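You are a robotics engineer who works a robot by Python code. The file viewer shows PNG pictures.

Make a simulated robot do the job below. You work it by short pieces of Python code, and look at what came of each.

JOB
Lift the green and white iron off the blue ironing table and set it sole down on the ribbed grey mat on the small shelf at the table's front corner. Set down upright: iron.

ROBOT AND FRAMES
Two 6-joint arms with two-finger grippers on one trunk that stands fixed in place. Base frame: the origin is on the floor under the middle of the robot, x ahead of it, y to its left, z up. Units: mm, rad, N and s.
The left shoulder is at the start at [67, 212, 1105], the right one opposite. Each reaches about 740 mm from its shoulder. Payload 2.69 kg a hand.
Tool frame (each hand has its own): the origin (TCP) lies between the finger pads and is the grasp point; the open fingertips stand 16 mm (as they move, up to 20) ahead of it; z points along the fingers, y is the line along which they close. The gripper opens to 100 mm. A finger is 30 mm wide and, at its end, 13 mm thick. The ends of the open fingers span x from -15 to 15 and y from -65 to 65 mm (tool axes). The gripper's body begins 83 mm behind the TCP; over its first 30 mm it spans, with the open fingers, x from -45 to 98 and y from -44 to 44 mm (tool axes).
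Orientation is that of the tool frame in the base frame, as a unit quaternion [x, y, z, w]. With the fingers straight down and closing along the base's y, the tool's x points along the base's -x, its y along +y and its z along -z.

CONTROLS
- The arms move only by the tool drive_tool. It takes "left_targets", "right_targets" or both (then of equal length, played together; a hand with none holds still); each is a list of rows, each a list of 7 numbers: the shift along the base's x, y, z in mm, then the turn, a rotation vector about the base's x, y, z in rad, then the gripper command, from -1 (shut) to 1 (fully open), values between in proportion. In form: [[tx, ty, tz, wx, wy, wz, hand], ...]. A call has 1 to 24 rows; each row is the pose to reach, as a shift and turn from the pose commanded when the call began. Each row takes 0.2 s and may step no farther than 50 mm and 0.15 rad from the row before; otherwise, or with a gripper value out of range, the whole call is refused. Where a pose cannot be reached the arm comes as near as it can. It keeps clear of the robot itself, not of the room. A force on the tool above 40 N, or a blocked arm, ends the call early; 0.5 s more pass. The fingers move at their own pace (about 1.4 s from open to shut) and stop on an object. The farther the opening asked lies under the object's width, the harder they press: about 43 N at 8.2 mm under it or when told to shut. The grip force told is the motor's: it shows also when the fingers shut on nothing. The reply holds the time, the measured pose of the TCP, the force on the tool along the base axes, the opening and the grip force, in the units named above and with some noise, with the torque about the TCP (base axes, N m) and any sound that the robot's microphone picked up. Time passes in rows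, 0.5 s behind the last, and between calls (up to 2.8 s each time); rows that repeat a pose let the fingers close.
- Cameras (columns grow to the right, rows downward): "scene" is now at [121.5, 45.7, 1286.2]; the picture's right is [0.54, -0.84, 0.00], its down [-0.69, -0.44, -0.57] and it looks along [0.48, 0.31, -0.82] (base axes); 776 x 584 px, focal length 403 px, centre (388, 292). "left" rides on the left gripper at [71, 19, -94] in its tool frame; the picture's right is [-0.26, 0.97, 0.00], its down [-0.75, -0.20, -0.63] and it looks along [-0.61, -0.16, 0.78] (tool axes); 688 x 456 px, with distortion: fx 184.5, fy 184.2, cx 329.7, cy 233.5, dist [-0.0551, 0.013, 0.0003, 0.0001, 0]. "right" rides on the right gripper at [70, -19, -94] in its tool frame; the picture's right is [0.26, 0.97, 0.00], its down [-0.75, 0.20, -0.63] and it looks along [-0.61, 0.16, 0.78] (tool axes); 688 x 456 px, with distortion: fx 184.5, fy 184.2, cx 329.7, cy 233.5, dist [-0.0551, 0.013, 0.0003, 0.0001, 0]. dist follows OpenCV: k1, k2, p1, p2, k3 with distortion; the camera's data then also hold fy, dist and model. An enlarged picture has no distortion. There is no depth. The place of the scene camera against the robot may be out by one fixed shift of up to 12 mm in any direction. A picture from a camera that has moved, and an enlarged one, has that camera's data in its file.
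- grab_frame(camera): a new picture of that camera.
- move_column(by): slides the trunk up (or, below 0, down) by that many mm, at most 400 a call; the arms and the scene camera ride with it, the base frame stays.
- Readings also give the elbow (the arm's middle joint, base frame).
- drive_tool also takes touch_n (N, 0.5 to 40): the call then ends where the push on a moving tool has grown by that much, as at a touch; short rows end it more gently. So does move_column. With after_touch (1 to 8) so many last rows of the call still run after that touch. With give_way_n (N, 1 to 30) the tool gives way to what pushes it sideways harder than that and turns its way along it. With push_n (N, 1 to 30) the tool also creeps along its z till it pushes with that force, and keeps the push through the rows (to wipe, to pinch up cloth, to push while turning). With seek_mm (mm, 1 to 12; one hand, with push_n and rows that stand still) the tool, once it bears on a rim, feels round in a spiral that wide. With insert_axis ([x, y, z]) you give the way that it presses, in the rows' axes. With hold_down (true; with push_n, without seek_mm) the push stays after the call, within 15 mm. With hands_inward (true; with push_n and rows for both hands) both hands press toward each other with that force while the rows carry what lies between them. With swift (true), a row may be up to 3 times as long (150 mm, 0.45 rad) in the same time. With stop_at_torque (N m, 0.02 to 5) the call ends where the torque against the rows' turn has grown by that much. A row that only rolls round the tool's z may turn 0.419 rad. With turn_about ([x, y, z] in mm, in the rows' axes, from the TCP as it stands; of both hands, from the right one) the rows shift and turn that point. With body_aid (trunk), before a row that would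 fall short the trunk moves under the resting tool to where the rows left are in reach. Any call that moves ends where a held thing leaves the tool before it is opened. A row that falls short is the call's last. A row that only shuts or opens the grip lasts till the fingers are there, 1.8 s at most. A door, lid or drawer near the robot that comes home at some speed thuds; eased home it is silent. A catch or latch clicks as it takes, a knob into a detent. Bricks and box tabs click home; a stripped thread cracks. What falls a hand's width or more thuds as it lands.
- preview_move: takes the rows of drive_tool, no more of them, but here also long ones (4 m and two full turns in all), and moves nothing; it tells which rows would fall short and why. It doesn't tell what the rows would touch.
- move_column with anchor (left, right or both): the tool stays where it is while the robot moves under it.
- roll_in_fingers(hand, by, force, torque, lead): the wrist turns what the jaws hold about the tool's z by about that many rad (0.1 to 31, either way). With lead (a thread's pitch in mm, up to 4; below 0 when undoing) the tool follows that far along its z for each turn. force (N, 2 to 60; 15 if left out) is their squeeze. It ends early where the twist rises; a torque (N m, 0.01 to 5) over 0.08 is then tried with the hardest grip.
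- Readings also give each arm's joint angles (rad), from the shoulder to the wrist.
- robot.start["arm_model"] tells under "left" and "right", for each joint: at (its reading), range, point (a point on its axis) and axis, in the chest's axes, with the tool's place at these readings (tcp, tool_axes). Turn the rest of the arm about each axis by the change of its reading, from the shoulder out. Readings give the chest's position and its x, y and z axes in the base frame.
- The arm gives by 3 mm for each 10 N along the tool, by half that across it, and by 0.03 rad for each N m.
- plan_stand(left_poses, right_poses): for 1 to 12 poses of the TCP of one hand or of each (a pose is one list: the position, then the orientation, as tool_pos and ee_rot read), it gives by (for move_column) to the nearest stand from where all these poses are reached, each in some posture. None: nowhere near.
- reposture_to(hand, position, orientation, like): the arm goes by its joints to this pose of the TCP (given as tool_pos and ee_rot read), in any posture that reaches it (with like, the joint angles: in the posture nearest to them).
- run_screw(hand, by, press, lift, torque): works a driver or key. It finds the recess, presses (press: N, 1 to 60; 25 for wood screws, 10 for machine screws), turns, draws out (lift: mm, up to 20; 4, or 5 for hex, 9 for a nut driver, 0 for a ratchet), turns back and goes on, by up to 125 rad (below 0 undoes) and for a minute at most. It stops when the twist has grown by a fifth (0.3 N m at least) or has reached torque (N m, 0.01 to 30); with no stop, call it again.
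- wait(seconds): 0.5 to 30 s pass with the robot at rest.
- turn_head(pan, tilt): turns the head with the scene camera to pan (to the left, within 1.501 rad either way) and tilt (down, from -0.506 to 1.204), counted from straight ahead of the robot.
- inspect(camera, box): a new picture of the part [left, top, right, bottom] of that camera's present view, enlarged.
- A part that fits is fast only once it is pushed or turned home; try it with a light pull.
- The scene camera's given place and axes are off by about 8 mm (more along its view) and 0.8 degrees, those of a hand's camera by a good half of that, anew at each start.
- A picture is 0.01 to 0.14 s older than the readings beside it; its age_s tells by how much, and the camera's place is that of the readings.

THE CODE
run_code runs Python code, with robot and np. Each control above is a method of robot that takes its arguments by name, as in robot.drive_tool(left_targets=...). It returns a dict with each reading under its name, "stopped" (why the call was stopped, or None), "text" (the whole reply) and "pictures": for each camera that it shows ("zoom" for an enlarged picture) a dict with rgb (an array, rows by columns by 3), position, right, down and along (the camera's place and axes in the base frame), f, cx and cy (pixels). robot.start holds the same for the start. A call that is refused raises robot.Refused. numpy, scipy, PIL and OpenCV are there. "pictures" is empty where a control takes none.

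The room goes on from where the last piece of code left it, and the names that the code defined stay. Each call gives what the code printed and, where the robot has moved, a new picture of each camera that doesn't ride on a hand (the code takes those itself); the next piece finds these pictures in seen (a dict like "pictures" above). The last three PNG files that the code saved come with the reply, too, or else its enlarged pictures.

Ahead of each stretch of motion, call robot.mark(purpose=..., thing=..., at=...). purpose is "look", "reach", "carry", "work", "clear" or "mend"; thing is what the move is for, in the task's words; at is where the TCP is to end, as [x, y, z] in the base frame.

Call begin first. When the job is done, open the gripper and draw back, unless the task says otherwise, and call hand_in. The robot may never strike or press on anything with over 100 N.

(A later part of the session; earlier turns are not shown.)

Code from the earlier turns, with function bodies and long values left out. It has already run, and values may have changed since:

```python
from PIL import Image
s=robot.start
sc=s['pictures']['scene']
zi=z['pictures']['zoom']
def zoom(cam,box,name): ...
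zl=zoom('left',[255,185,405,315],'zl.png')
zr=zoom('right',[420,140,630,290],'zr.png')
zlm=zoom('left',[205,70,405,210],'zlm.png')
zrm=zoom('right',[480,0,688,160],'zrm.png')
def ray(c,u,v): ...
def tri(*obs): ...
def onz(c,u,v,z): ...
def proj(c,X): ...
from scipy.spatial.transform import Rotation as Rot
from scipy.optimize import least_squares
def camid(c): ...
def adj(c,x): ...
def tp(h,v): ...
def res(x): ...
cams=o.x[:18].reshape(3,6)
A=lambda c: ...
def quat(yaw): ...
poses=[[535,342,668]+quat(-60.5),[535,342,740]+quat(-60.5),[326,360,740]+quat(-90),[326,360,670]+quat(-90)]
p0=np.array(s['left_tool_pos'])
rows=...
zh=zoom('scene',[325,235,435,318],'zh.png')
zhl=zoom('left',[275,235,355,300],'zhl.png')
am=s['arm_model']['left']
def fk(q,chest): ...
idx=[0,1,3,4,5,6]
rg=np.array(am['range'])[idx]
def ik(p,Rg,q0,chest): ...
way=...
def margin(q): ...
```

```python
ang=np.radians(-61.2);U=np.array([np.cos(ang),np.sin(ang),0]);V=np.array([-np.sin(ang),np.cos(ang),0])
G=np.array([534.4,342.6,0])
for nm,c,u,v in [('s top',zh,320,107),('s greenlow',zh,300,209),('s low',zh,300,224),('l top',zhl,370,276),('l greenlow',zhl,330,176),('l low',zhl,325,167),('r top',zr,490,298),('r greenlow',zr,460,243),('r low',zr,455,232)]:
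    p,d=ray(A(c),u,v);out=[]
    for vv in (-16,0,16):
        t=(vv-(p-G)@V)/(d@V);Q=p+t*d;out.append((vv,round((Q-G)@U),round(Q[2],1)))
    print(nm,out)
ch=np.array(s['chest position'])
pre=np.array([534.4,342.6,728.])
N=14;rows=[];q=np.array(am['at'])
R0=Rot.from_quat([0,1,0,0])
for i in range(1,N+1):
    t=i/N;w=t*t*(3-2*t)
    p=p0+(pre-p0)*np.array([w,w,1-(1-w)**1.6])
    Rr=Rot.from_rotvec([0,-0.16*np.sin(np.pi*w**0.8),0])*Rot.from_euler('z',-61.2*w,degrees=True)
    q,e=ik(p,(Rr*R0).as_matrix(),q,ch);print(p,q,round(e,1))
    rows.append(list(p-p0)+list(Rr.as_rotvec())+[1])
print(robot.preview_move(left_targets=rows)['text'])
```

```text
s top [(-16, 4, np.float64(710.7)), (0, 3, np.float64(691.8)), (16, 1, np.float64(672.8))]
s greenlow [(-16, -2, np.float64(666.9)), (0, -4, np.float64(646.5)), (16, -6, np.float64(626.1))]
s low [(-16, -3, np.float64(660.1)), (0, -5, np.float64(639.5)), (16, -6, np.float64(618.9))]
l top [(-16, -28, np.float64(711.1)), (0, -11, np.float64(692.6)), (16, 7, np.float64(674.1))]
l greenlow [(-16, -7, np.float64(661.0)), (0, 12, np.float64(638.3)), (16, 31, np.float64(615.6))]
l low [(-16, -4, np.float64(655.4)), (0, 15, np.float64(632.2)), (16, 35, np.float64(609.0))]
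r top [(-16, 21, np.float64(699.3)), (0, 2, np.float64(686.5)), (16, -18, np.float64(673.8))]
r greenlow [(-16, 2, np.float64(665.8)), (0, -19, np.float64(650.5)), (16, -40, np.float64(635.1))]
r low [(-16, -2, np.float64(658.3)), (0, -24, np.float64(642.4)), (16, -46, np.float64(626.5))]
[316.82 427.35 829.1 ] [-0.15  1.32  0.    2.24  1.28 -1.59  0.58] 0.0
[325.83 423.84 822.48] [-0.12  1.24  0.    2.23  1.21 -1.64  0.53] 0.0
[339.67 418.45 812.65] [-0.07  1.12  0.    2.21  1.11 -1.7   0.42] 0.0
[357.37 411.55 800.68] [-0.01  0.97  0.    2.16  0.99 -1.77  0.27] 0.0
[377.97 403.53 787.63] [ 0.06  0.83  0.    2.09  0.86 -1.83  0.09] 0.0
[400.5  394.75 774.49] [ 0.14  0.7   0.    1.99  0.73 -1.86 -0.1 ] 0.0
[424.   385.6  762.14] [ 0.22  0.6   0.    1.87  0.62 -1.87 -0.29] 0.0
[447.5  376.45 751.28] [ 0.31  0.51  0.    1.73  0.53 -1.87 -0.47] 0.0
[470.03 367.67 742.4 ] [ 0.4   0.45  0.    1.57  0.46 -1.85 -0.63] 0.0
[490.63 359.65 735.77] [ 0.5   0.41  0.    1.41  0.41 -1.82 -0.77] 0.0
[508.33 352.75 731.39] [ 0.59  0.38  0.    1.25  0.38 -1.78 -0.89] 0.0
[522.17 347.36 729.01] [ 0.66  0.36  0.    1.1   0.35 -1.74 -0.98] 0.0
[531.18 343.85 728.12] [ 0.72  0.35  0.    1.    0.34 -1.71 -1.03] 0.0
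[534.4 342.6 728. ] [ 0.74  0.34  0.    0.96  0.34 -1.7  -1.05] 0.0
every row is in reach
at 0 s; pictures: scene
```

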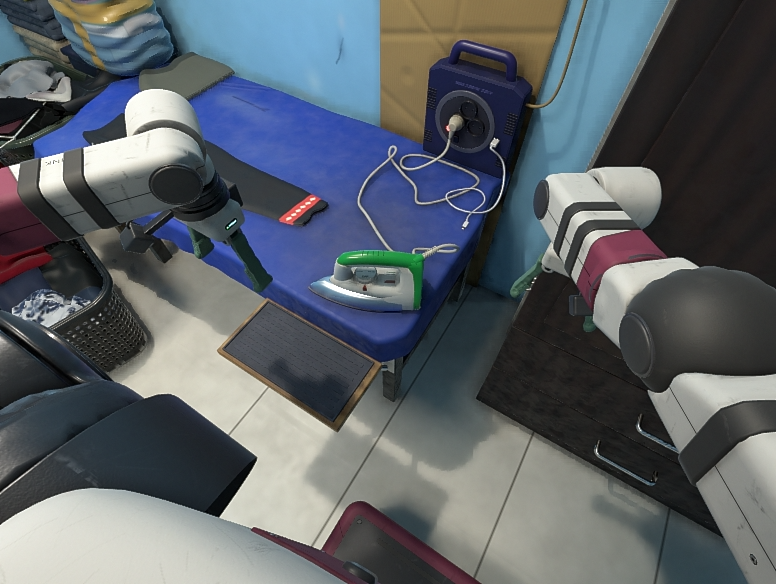

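```python
robot.mark(purpose='reach',thing='green and white iron',at=[534.4,342.6,665])
for i,r_ in enumerate(rows): r_[6]=0.6
r=robot.drive_tool(left_targets=[[float(x) for x in r_] for r_ in rows]);print(r['text'])
cmd_p=pre.copy();cmd_yaw=-61.2
l1=robot.grab_frame(camera='left')['pictures']['left']
Image.fromarray(l1['rgb']).resize((1376,912),Image.LANCZOS).save('l1.png')
zl1=zoom('left',[200,90,460,340],'zl1.png')
r1=r
```

```text
clock: 3.1
left_tool_pos: [534.2, 342.6, 728.7]
left_ee_rot: [0.51, 0.86, 0.0, 0.0]
left_wrist_force: [-0.1, -0.5, 0.0]
left_ft_torque: [0.01, 0.0, 0.03]
left_opening: 80.2
left_gripper_force: 0.1
left_joint angles: [0.737, 0.342, 0.0, 0.965, 0.337, -1.702, -1.054]
left_elbow: [292.4, 281.3, 927.0]
right_tool_pos: [545.7, 8.7, 765.1]
right_ee_rot: [0.0, 1.0, -0.001, -0.002]
right_wrist_force: [-0.6, 0.2, 1.0]
right_ft_torque: [-0.02, 0.01, 0.02]
right_opening: 99.9
right_gripper_force: 0.0
right_joint angles: [1.396, -0.304, 0.0, 0.049, 0.154, -1.311, 0.56]
right_elbow: [327.5, -56.9, 1059.0]
left joints allow a turn about the tool's z of: [1.92, -4.014]
trunk travel left (down, up): [-662.0, 278.0]
chest position: [-0.2, -0.2, 1104.3]
chest axes: [[1.0, 0.0, -0.0003], [0.0, 1.0, -0.0001], [0.0003, 0.0001, 1.0]]
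head pan, tilt: [0.567, 0.965]
zl1.png (452, 688, 3) {'position': array([515.8, 412.9, 822.4]), 'right': array([ 0.97,  0.24, -0.  ]), 'down': array([ 0.18, -0.75,  0.63]), 'along': array([ 0.15, -0.61, -0.78]), 'f': 318.4, 'cx': 343.4, 'cy': 260.8, 'age_s': 0.028}
at 3 s; pictures: scene, l1.png, zl1.png
```

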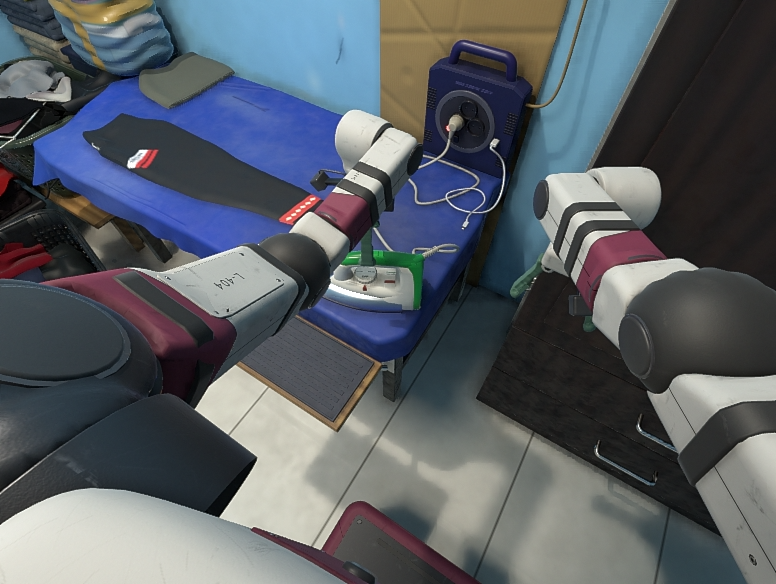

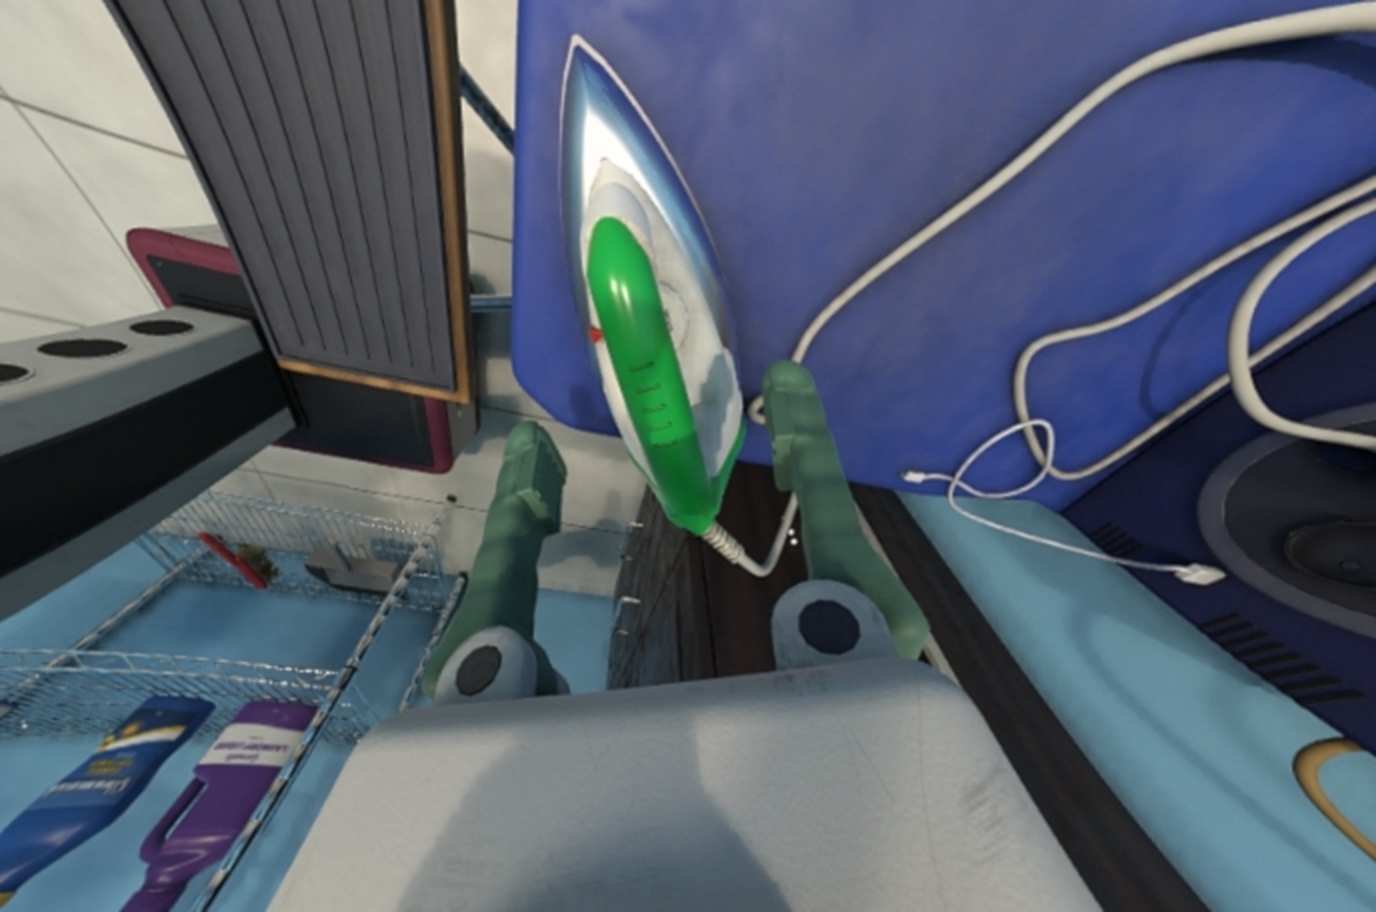

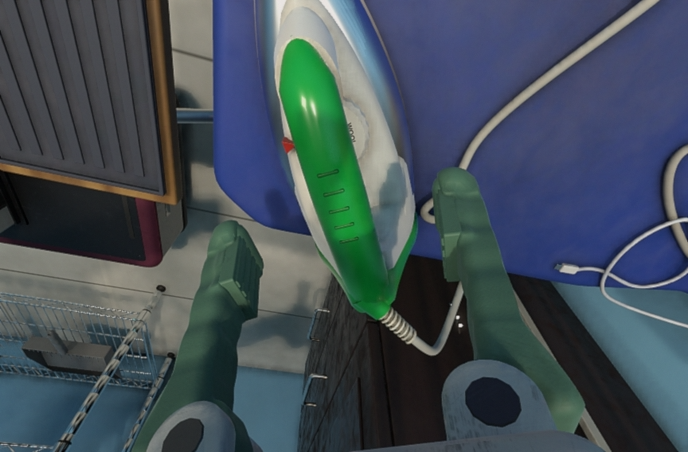

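```python
import cv2
def AL(c,rd):
    Rn=Rot.from_quat(rd['left_ee_rot'])*Rot.from_quat(s['left_ee_rot']).inv()
    return adj(c,np.r_[Rn.apply(cams[1,:3]),Rn.apply(cams[1,3:])])
def und(c,u,v):
    K=np.array([[c['f'],0,c['cx']],[0,c['fy'],c['cy']],[0,0,1]])
    x=cv2.undistortPointsIter(np.array([[[u,v]]],float),K,np.array(c['dist']),None,None,(3,100,1e-8))[0,0]
    return c['cx']+c['f']*x[0],c['cy']+c['f']*x[1]
uv=lambda Q:np.array([(Q-G)@U,(Q-G)@V,Q[2]])
for nm,c in (('raw',zl1),('adj',AL(zl1,r1))):
    print(nm,'rib1',uv(onz(c,328,174,682)),'rib5',uv(onz(c,349,240,683)),'front',uv(onz(c,296,39,659)),'sides',uv(onz(c,302,175,667)),uv(onz(c,357,162,667)))
c=AL(l1,r1)
for nm,u,v in (('tip',576,35),('l',560,130),('l',562,220),('l',578,320),('r',650,120),('r',705,230),('r',735,340)):
    print(nm,uv(onz(c,*und(l1,u/2,v/2),559)))
print('matFR',onz(AL(zl1,r1),165,195,560), tri((AL(zl1,r1),165,195),(A(zlm),203,418),(A(zrm),222,232)))
print('tip',tri((c,*und(l1,288,17.5)),(A(zl),444,67)))
print('rib1',tri((AL(zl1,r1),318,176),(A(zl),302,290),(A(zr),522,276)))
```

```text
raw rib1 [-12.41  -5.53 682.  ] rib5 [ 25.84  -5.28 683.  ] front [-64.    -4.98 659.  ] sides [ -9.16 -21.12 667.  ] [ -8.51   7.91 667.  ]
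adj rib1 [-11.8   -3.27 682.  ] rib5 [ 28.17  -2.73 683.  ] front [-65.52  -2.93 659.  ] sides [ -8.49 -19.31 667.  ] [ -8.04  10.81 667.  ]
tip [-138.07   -5.16  559.  ]
l [-106.84  -27.37  559.  ]
l [-66.62 -43.43 559.  ]
l [ -6.5  -57.05 559.  ]
r [-98.02  21.75 559.  ]
r [-38.64  41.11 559.  ]
r [ 36.57  49.82 559.  ]
matFR [390.77 239.82 560.  ] (array([392.81, 241.34, 560.99]), array([1.48, 1.02, 0.98]))
tip (array([464.  , 461.72, 561.52]), array([1.04, 1.04]))
rib1 (array([522.61, 350.42, 682.02]), array([1.7 , 1.31, 1.13]))
at 3 s; pictures: none, as the robot has not moved
```

```python
g=G-3.3*V+[0,0,665];gy=-60.8
robot.mark(purpose='reach',thing='green and white iron',at=g.tolist())
rows=[]
for w in (0.12,0.4,0.72,0.93,1.0):
    rows.append(list((g-cmd_p)*w)+[0,0,np.radians(gy-cmd_yaw)*w,0.6])
rows.append(rows[-1][:6]+[-1]);rows.append(rows[-1][:6]+[-1])
rows=[[float(x) for x in r_] for r_ in rows]
pv=robot.preview_move(left_targets=rows)['text'];print(pv)
if 'every row is in reach' in pv:
    r=robot.drive_tool(left_targets=rows);print(r['text']);r2=r
    cmd_p=g.copy();cmd_yaw=gy
    l2=robot.grab_frame(camera='left')['pictures']['left']
    Image.fromarray(l2['rgb']).resize((1376,912),Image.LANCZOS).save('l2.png')
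    zr2=zoom('right',[420,140,630,290],'zr2.png')
```

```text
every row is in reach
clock: 6.4
left_tool_pos: [532.4, 338.6, 663.4]
left_ee_rot: [0.506, 0.863, -0.002, 0.0]
left_wrist_force: [-0.8, -0.5, 0.5]
left_mean force: [-0.27, 0.86, 0.53]
left_ft_torque: [0.04, -0.06, 0.01]
left_opening: 24.1
left_gripper_force: 42.7
left_joint angles: [0.806, 0.298, 0.0, 0.567, 0.307, -1.384, -1.117]
left_elbow: [308.7, 262.8, 937.4]
right_tool_pos: [545.6, 8.8, 765.1]
right_ee_rot: [0.0, 1.0, -0.001, -0.002]
right_wrist_force: [0.7, 0.6, -0.3]
right_mean force: [-0.15, -0.06, -0.19]
right_ft_torque: [-0.01, 0.01, -0.03]
right_opening: 99.9
right_gripper_force: 0.0
right_joint angles: [1.396, -0.304, 0.0, 0.049, 0.155, -1.311, 0.56]
right_elbow: [327.5, -56.9, 1059.0]
left joints allow a turn about the tool's z of: [1.745, -4.014]
trunk travel left (down, up): [-662.0, 278.0]
chest position: [-0.4, -0.1, 1104.3]
chest axes: [[1.0, 0.0001, -0.0002], [-0.0001, 1.0, -0.0002], [0.0002, 0.0002, 1.0]]
head pan, tilt: [0.567, 0.965]
zr2.png (452, 688, 3) {'position': array([475.5,  -9.6, 859. ]), 'right': array([-0.26,  0.97, -0.  ]), 'down': array([0.75, 0.2 , 0.63]), 'along': array([ 0.61,  0.16, -0.78]), 'f': 526.0, 'cx': -236.8, 'cy': 282.6, 'age_s': 0.036}
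at 6 s; pictures: scene, l2.png, zr2.png
```

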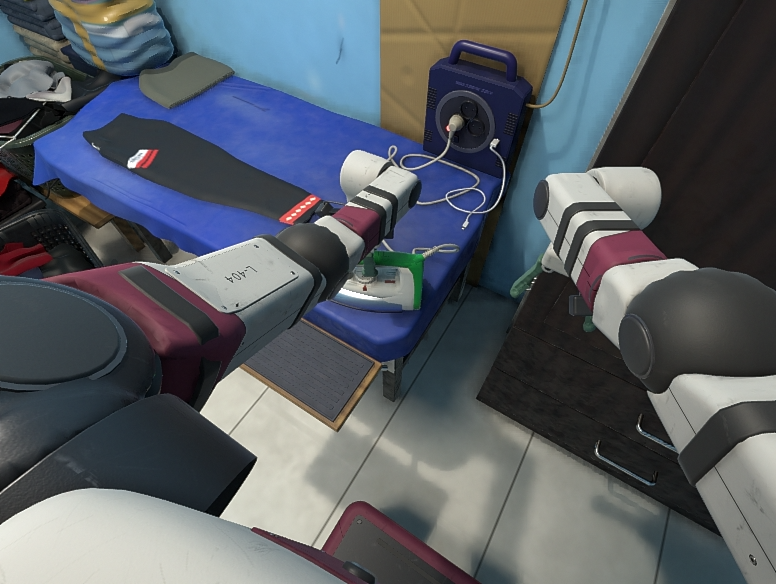

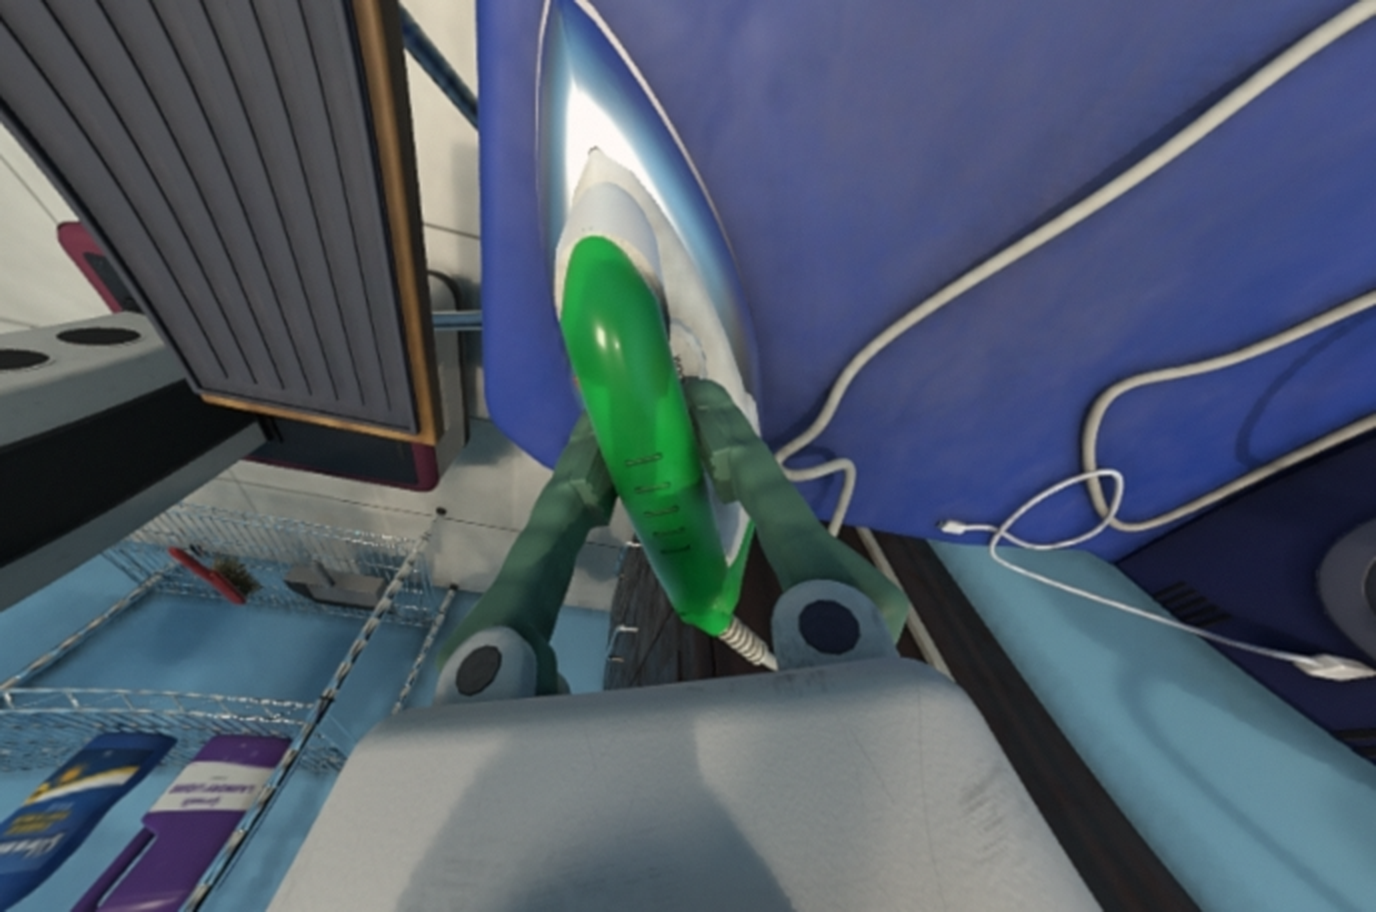

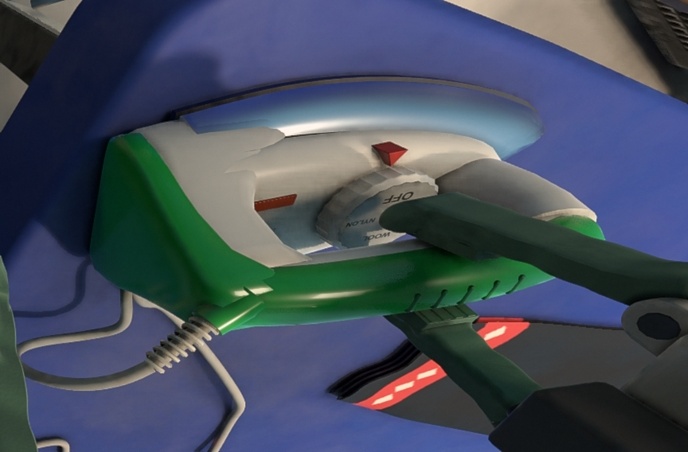

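```python
robot.mark(purpose='carry',thing='green and white iron',at=[325.5,358,667])
rows=[[0,0,float(z),0,0,0,-1] for z in (4,13,26,39,47)]
r=robot.drive_tool(left_targets=rows);print(r['text']);r3=r
cmd_p=cmd_p+[0,0,47]
l3=robot.grab_frame(camera='left')['pictures']['left']
Image.fromarray(l3['rgb']).resize((1376,912),Image.LANCZOS).save('l3.png')
zr3=zoom('right',[420,140,670,310],'zr3.png')
```

```text
clock: 8.3
left_tool_pos: [531.8, 340.4, 711.4]
left_ee_rot: [0.506, 0.863, -0.002, -0.001]
left_wrist_force: [0.7, 0.5, -6.8]
left_ft_torque: [0.02, 0.05, 0.03]
left_opening: 24.1
left_gripper_force: 42.5
left_joint angles: [0.728, 0.328, 0.0, 0.929, 0.323, -1.66, -1.051]
left_elbow: [294.9, 276.3, 921.4]
right_tool_pos: [545.7, 8.0, 764.8]
right_ee_rot: [0.0, 1.0, -0.001, -0.002]
right_wrist_force: [0.6, 0.3, -0.2]
right_ft_torque: [-0.03, 0.02, 0.02]
right_opening: 99.9
right_gripper_force: 0.1
right_joint angles: [1.396, -0.304, 0.0, 0.047, 0.155, -1.311, 0.56]
right_elbow: [327.5, -56.9, 1059.0]
left joints allow a turn about the tool's z of: [1.92, -4.014]
trunk travel left (down, up): [-662.0, 278.0]
chest position: [1.5, 2.2, 1105.0]
chest axes: [[1.0, 0.0, -0.0015], [0.0, 1.0, -0.001], [0.0015, 0.001, 1.0]]
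head pan, tilt: [0.567, 0.965]
zr3.png (452, 688, 3) {'position': array([477.4, -10.8, 858.4]), 'right': array([-0.26,  0.97, -0.  ]), 'down': array([0.75, 0.2 , 0.63]), 'along': array([ 0.6 ,  0.16, -0.78]), 'f': 462.2, 'cx': -209.7, 'cy': 249.1, 'age_s': 0.044}
at 8 s; pictures: scene, l3.png, zr3.png
```

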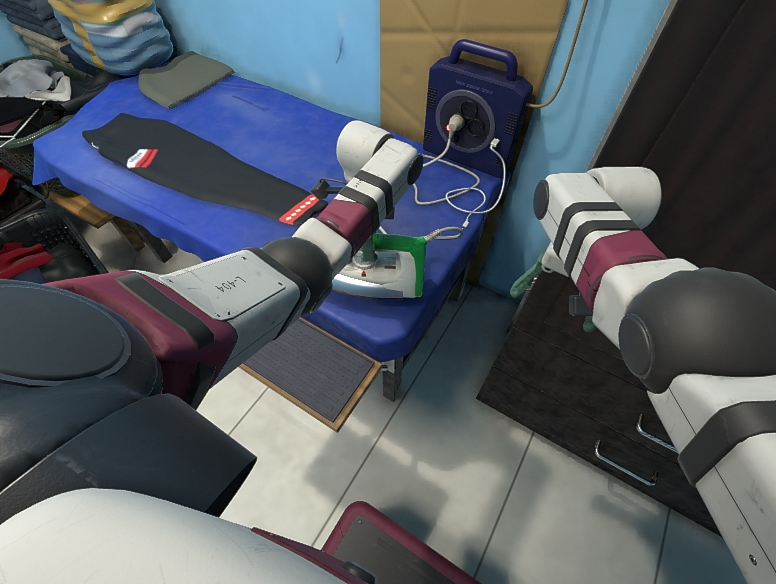

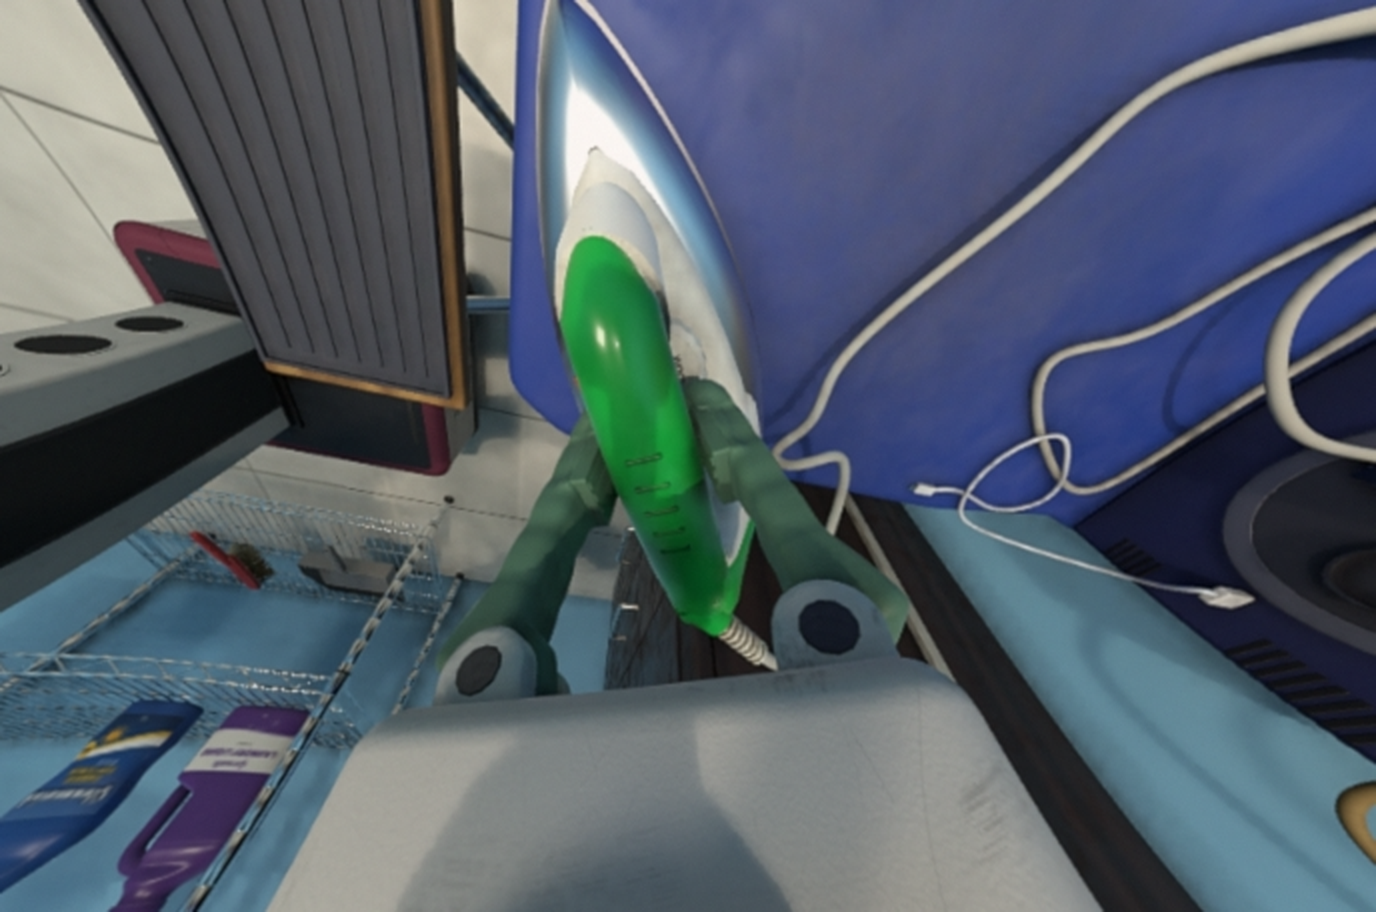

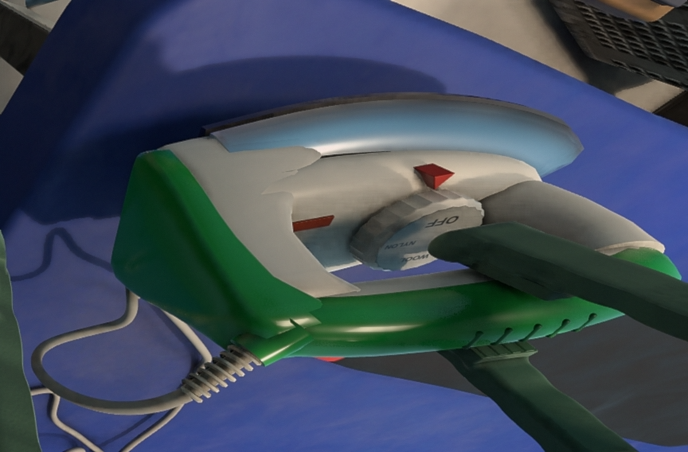

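```python
tgt=np.array([325.,361.,688.]);ty=-90
robot.mark(purpose='carry',thing='green and white iron',at=[325,361,665])
N=14;rows=[]
for i in range(1,N+1):
    t=i/N;w=t*t*(3-2*t)
    tz=np.clip((t-0.55)/0.45,0,1);wz=tz*tz*(3-2*tz)
    d=(tgt-cmd_p)*np.array([w,w,wz])
    rows.append([float(x) for x in list(d)+[0,0,np.radians(ty-cmd_yaw)*w,-1]])
pv=robot.preview_move(left_targets=rows)['text'];print(pv)
if 'every row is in reach' in pv:
    r=robot.drive_tool(left_targets=rows);print(r['text']);r4=r
    cmd_p=tgt.copy();cmd_yaw=ty
    l4=robot.grab_frame(camera='left')['pictures']['left']
    Image.fromarray(l4['rgb']).resize((1376,912),Image.LANCZOS).save('l4.png')
    rr4=robot.grab_frame(camera='right')['pictures']['right']
    Image.fromarray(rr4['rgb']).resize((1376,912),Image.LANCZOS).save('r4.png')
    zm4=zoom('scene',[205,270,425,435],'zm4.png')
```

```text
every row is in reach
clock: 11.5
left_tool_pos: [325.6, 359.5, 686.9]
left_ee_rot: [0.708, 0.706, 0.001, 0.001]
left_wrist_force: [0.0, 0.0, -8.2]
left_ft_torque: [0.07, -0.02, 0.06]
left_opening: 24.1
left_gripper_force: 42.9
left_joint angles: [-0.037, 0.41, 0.0, 1.97, 0.433, -1.899, -1.421]
left_elbow: [88.2, 326.1, 841.2]
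right_tool_pos: [545.3, 8.0, 765.1]
right_ee_rot: [0.0, 1.0, -0.001, -0.002]
right_wrist_force: [-0.2, -0.4, 0.6]
right_ft_torque: [0.02, 0.01, 0.0]
right_opening: 99.9
right_gripper_force: 0.0
right_joint angles: [1.396, -0.304, 0.0, 0.047, 0.155, -1.311, 0.56]
right_elbow: [327.5, -56.9, 1059.0]
left joints allow a turn about the tool's z of: [1.571, -4.363]
trunk travel left (down, up): [-662.0, 278.0]
chest position: [1.0, 2.0, 1104.9]
chest axes: [[1.0, 0.0, -0.0009], [0.0, 1.0, -0.0011], [0.0009, 0.0011, 1.0]]
head pan, tilt: [0.567, 0.965]
zm4.png (584, 776, 3) {'position': array([ 122.4,   46.7, 1286.1]), 'right': array([ 0.54, -0.84,  0.  ]), 'down': array([-0.69, -0.44, -0.57]), 'along': array([ 0.48,  0.3 , -0.82]), 'f': 1420.5, 'cx': 645.5, 'cy': 78.6, 'age_s': 0.049}
at 12 s; pictures: scene, l4.png, r4.png, zm4.png
```

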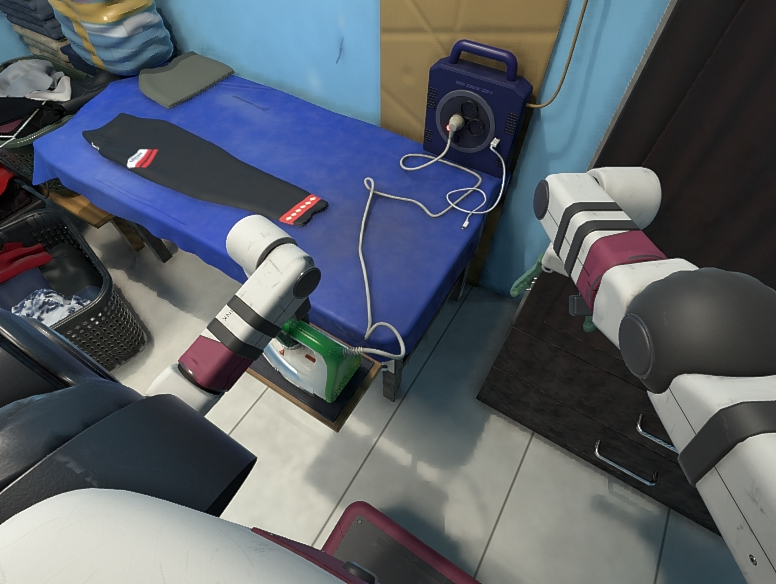

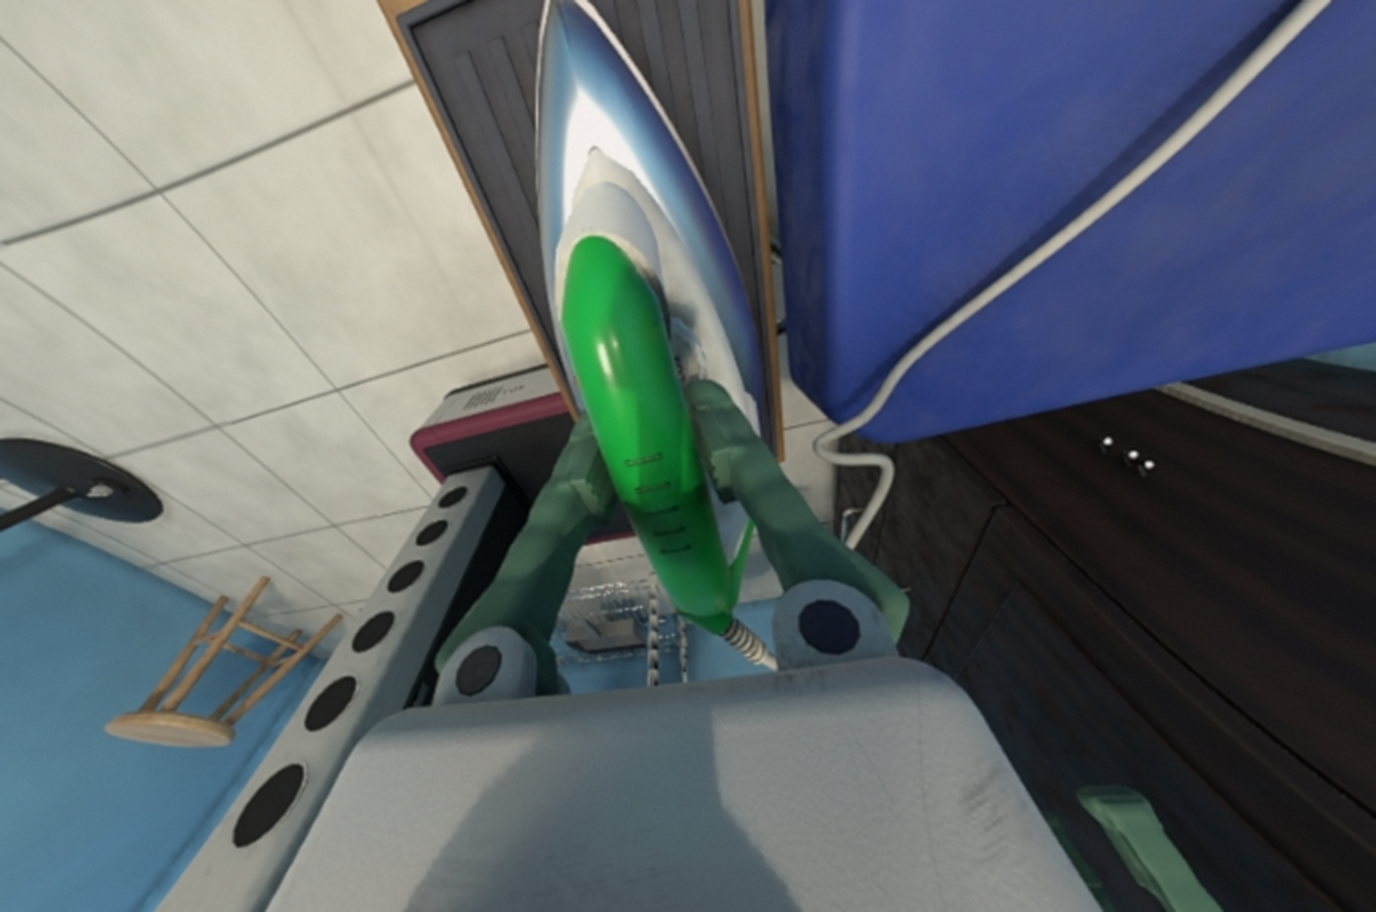

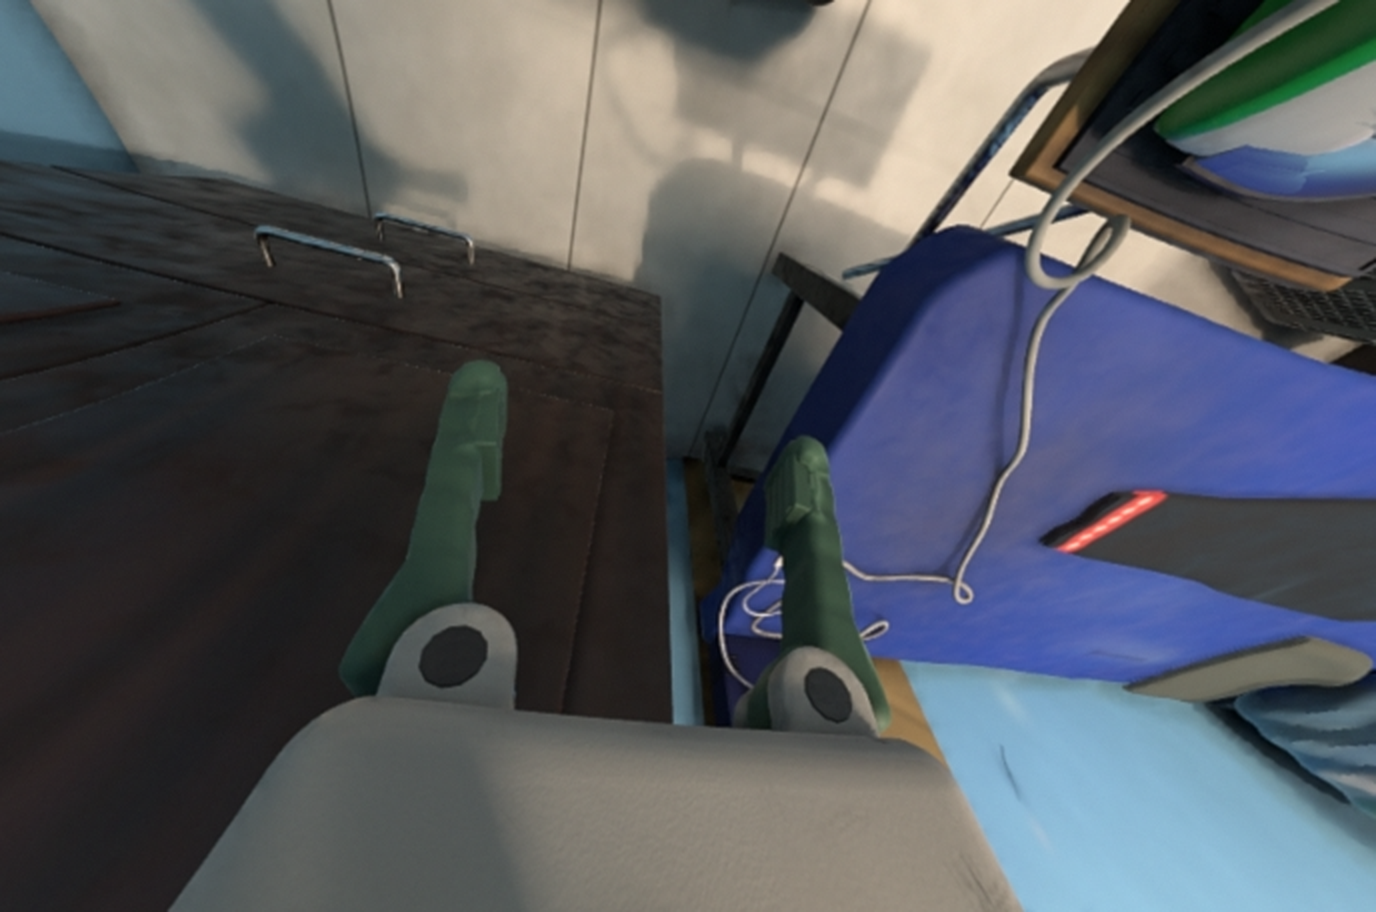

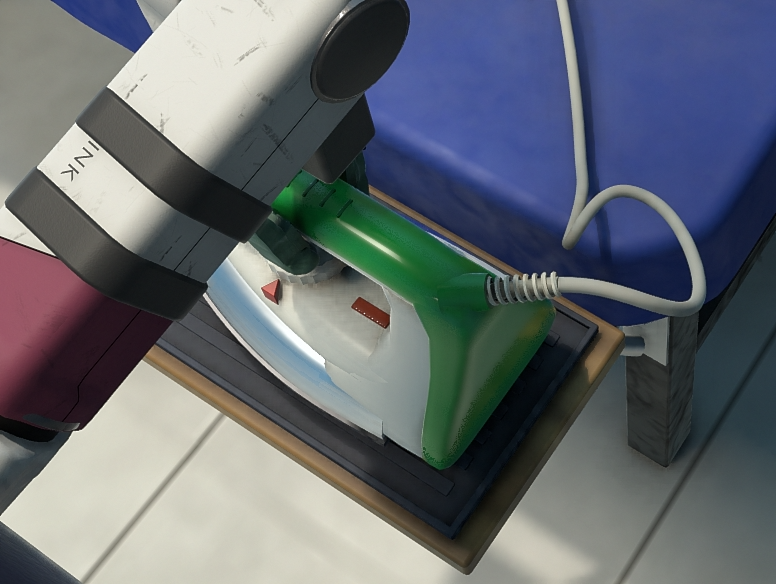

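```python
for nm0,c in (('adj',AL(l4,r4)),('raw',l4)):
  for nm,u,v in (('NL corner',397,17),('near edge',490,228),('near edge',550,360),('far edge',738,10),('far edge',755,230),('far edge',772,400)):
    print(nm0,nm,onz(c,*und(l4,u/2,v/2),560))
print('sole rear near corner (scene)',onz(A(zm4),383,444,557+23.5),' before:',uv(onz(A(zi),484,443,557)))
print('sole rear far corner (right cam)',onz(A(rr4),*und(rr4,1178/2,166/2),557+23.5))
print('heel',onz(A(zm4),440,469,565+23.5),onz(A(rr4),*und(rr4,1155/2,127/2),565+23.5))
```

```text
adj NL corner [256.45 512.3  560.  ]
adj near edge [254.63 435.72 560.  ]
adj near edge [254.17 359.04 560.  ]
adj far edge [391.7 478.6 560. ]
adj far edge [390.02 398.42 560.  ]
adj far edge [390.96 292.57 560.  ]
raw NL corner [256.35 509.36 560.  ]
raw near edge [254.11 434.61 560.  ]
raw near edge [253.19 359.91 560.  ]
raw far edge [388.11 475.42 560.  ]
raw far edge [385.82 397.26 560.  ]
raw far edge [385.88 294.34 560.  ]
sole rear near corner (scene) [273.66 294.39 580.5 ]  before: [ 70.83 -53.65 557.  ]
sole rear far corner (right cam) [381.32 294.04 580.5 ]
heel [276.79 259.67 588.5 ] [375.06 253.62 588.5 ]
at 12 s; pictures: none, as the robot has not moved
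```

```python
robot.mark(purpose='carry',thing='green and white iron',at=[323.2,361.5,665])
zs=[3,7.5,12,15.5,18,20,21.5,23,24.5,26,27.5,29,30.5,32]
rows=[[-1.8*min(1,z/12),0.5*min(1,z/12),-float(z),0,0,0,-1] for z in zs]
r=robot.drive_tool(left_targets=rows,touch_n=5);print(r['stopped']);print(r['text']);r5=r
l5=robot.grab_frame(camera='left')['pictures']['left']
Image.fromarray(l5['rgb']).resize((1376,912),Image.LANCZOS).save('l5.png')
zr5=zoom('right',[480,0,688,160],'zr5.png')
zm5=zoom('scene',[205,270,425,435],'zm5.png')
```

```text
stopped in row 7 (left hand): the force on the tool changed by as much as was asked; the commanded pose now lies on the row's line, as far along as the tool got
clock: 13.5
left_tool_pos: [323.0, 360.3, 670.0]
left_ee_rot: [0.708, 0.706, 0.001, -0.001]
left_wrist_force: [-0.4, 0.4, -7.6]
left_ft_torque: [0.06, 0.02, 0.05]
left_opening: 24.1
left_gripper_force: 42.7
left_joint angles: [-0.047, 0.386, 0.0, 1.911, 0.4, -1.84, -1.457]
left_elbow: [81.5, 319.1, 834.3]
right_tool_pos: [545.3, 7.9, 765.0]
right_ee_rot: [0.0, 1.0, -0.001, -0.002]
right_wrist_force: [0.4, -0.6, 0.7]
right_ft_torque: [0.01, -0.03, 0.0]
right_opening: 99.9
right_gripper_force: 0.1
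right_joint angles: [1.396, -0.304, 0.0, 0.049, 0.155, -1.311, 0.56]
right_elbow: [327.5, -56.9, 1059.0]
left joints allow a turn about the tool's z of: [1.396, -4.363]
trunk travel left (down, up): [-663.0, 277.0]
chest position: [1.0, 1.9, 1104.9]
chest axes: [[1.0, 0.0, -0.0009], [0.0, 1.0, -0.001], [0.0009, 0.001, 1.0]]
head pan, tilt: [0.567, 0.965]
stopped in row 7 (left hand): the force on the tool changed by as much as was asked; the commanded pose now lies on the row's line, as far along as the tool got
zr5.png (452, 688, 3) {'position': array([476.9, -10.8, 858.6]), 'right': array([-0.26,  0.97, -0.  ]), 'down': array([0.75, 0.2 , 0.63]), 'along': array([ 0.61,  0.16, -0.78]), 'f': 481.4, 'cx': -325.0, 'cy': 647.0, 'age_s': 0.034}
zm5.png (584, 776, 3) {'position': array([ 122.4,   46.6, 1286. ]), 'right': array([ 0.54, -0.84,  0.  ]), 'down': array([-0.69, -0.44, -0.57]), 'along': array([ 0.48,  0.3 , -0.82]), 'f': 1420.5, 'cx': 645.5, 'cy': 78.6, 'age_s': 0.024}
at 14 s; pictures: scene, l5.png, zr5.png, zm5.png
```

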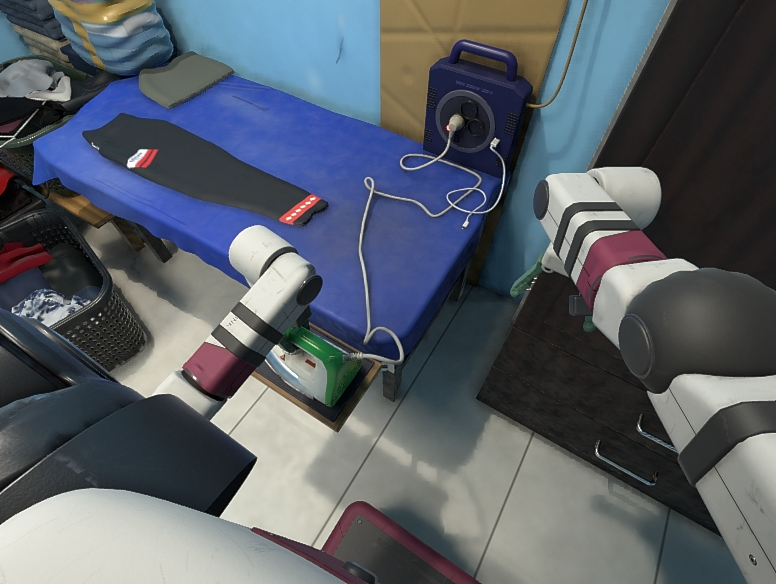

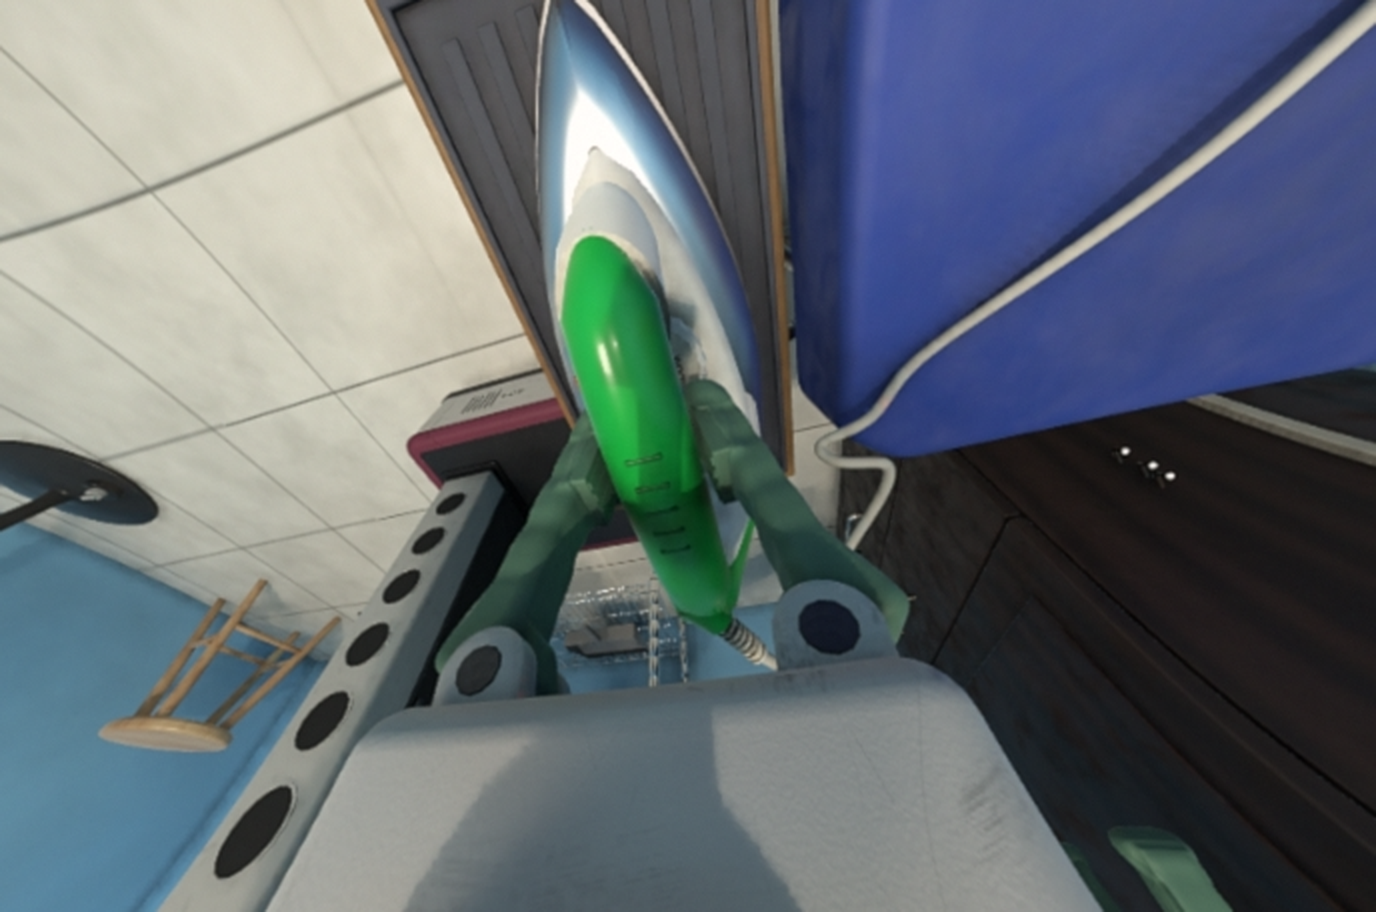

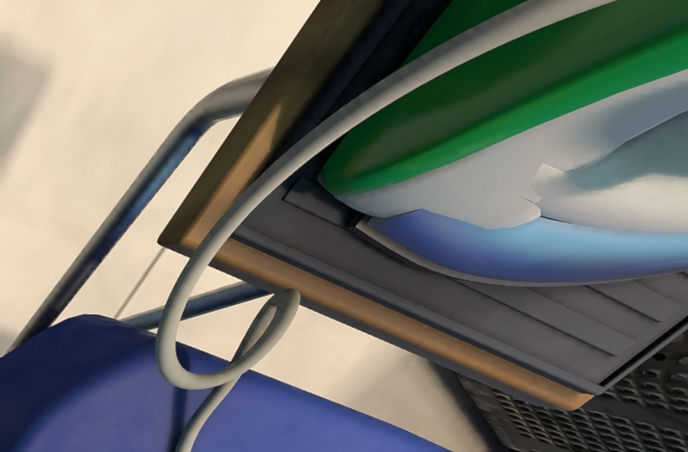

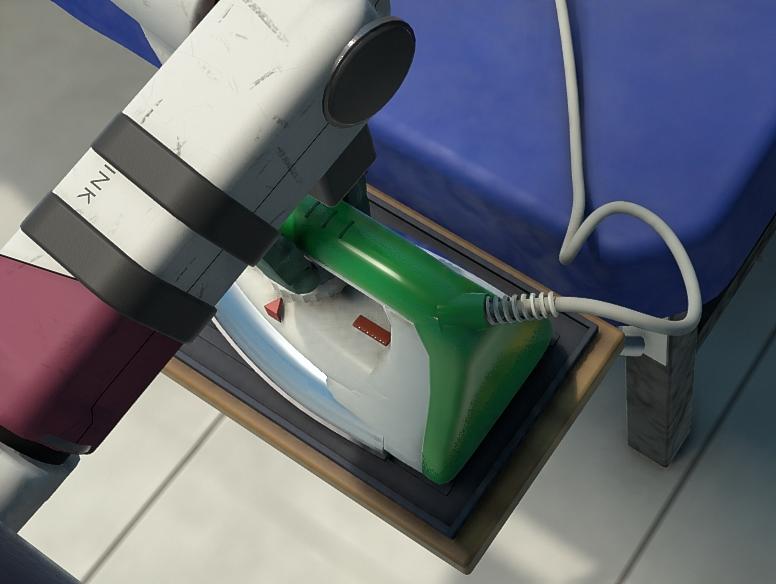

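```python
robot.mark(purpose='carry',thing='green and white iron',at=[323,360.5,668])
r=robot.drive_tool(left_targets=[[0,0,-1.0,0,0,0,-1],[0,0,-1.9,0,0,0,-1],[0,0,-2.5,0,0,0,-1]]);print(r['stopped']);print(r['text']);r6=r
```

```text
None
clock: 14.2
left_tool_pos: [323.4, 360.1, 669.8]
left_ee_rot: [0.709, 0.706, -0.002, 0.0]
left_wrist_force: [0.6, 1.7, -2.3]
left_ft_torque: [-0.01, 0.18, 0.02]
left_opening: 24.1
left_gripper_force: 43.0
left_joint angles: [-0.044, 0.386, 0.0, 1.906, 0.401, -1.84, -1.457]
left_elbow: [85.6, 319.9, 836.8]
right_tool_pos: [545.2, 7.6, 765.3]
right_ee_rot: [0.0, 1.0, -0.001, -0.002]
right_wrist_force: [0.0, -0.6, 0.1]
right_ft_torque: [0.05, -0.01, 0.01]
right_opening: 99.9
right_gripper_force: 0.0
right_joint angles: [1.396, -0.304, 0.0, 0.047, 0.155, -1.311, 0.56]
right_elbow: [327.5, -56.9, 1059.0]
left joints allow a turn about the tool's z of: [1.396, -4.363]
trunk travel left (down, up): [-663.0, 277.0]
chest position: [1.0, -0.5, 1104.2]
chest axes: [[1.0, 0.0, -0.0007], [0.0, 1.0, -0.0005], [0.0007, 0.0005, 1.0]]
head pan, tilt: [0.567, 0.965]
at 14 s; pictures: scene
```

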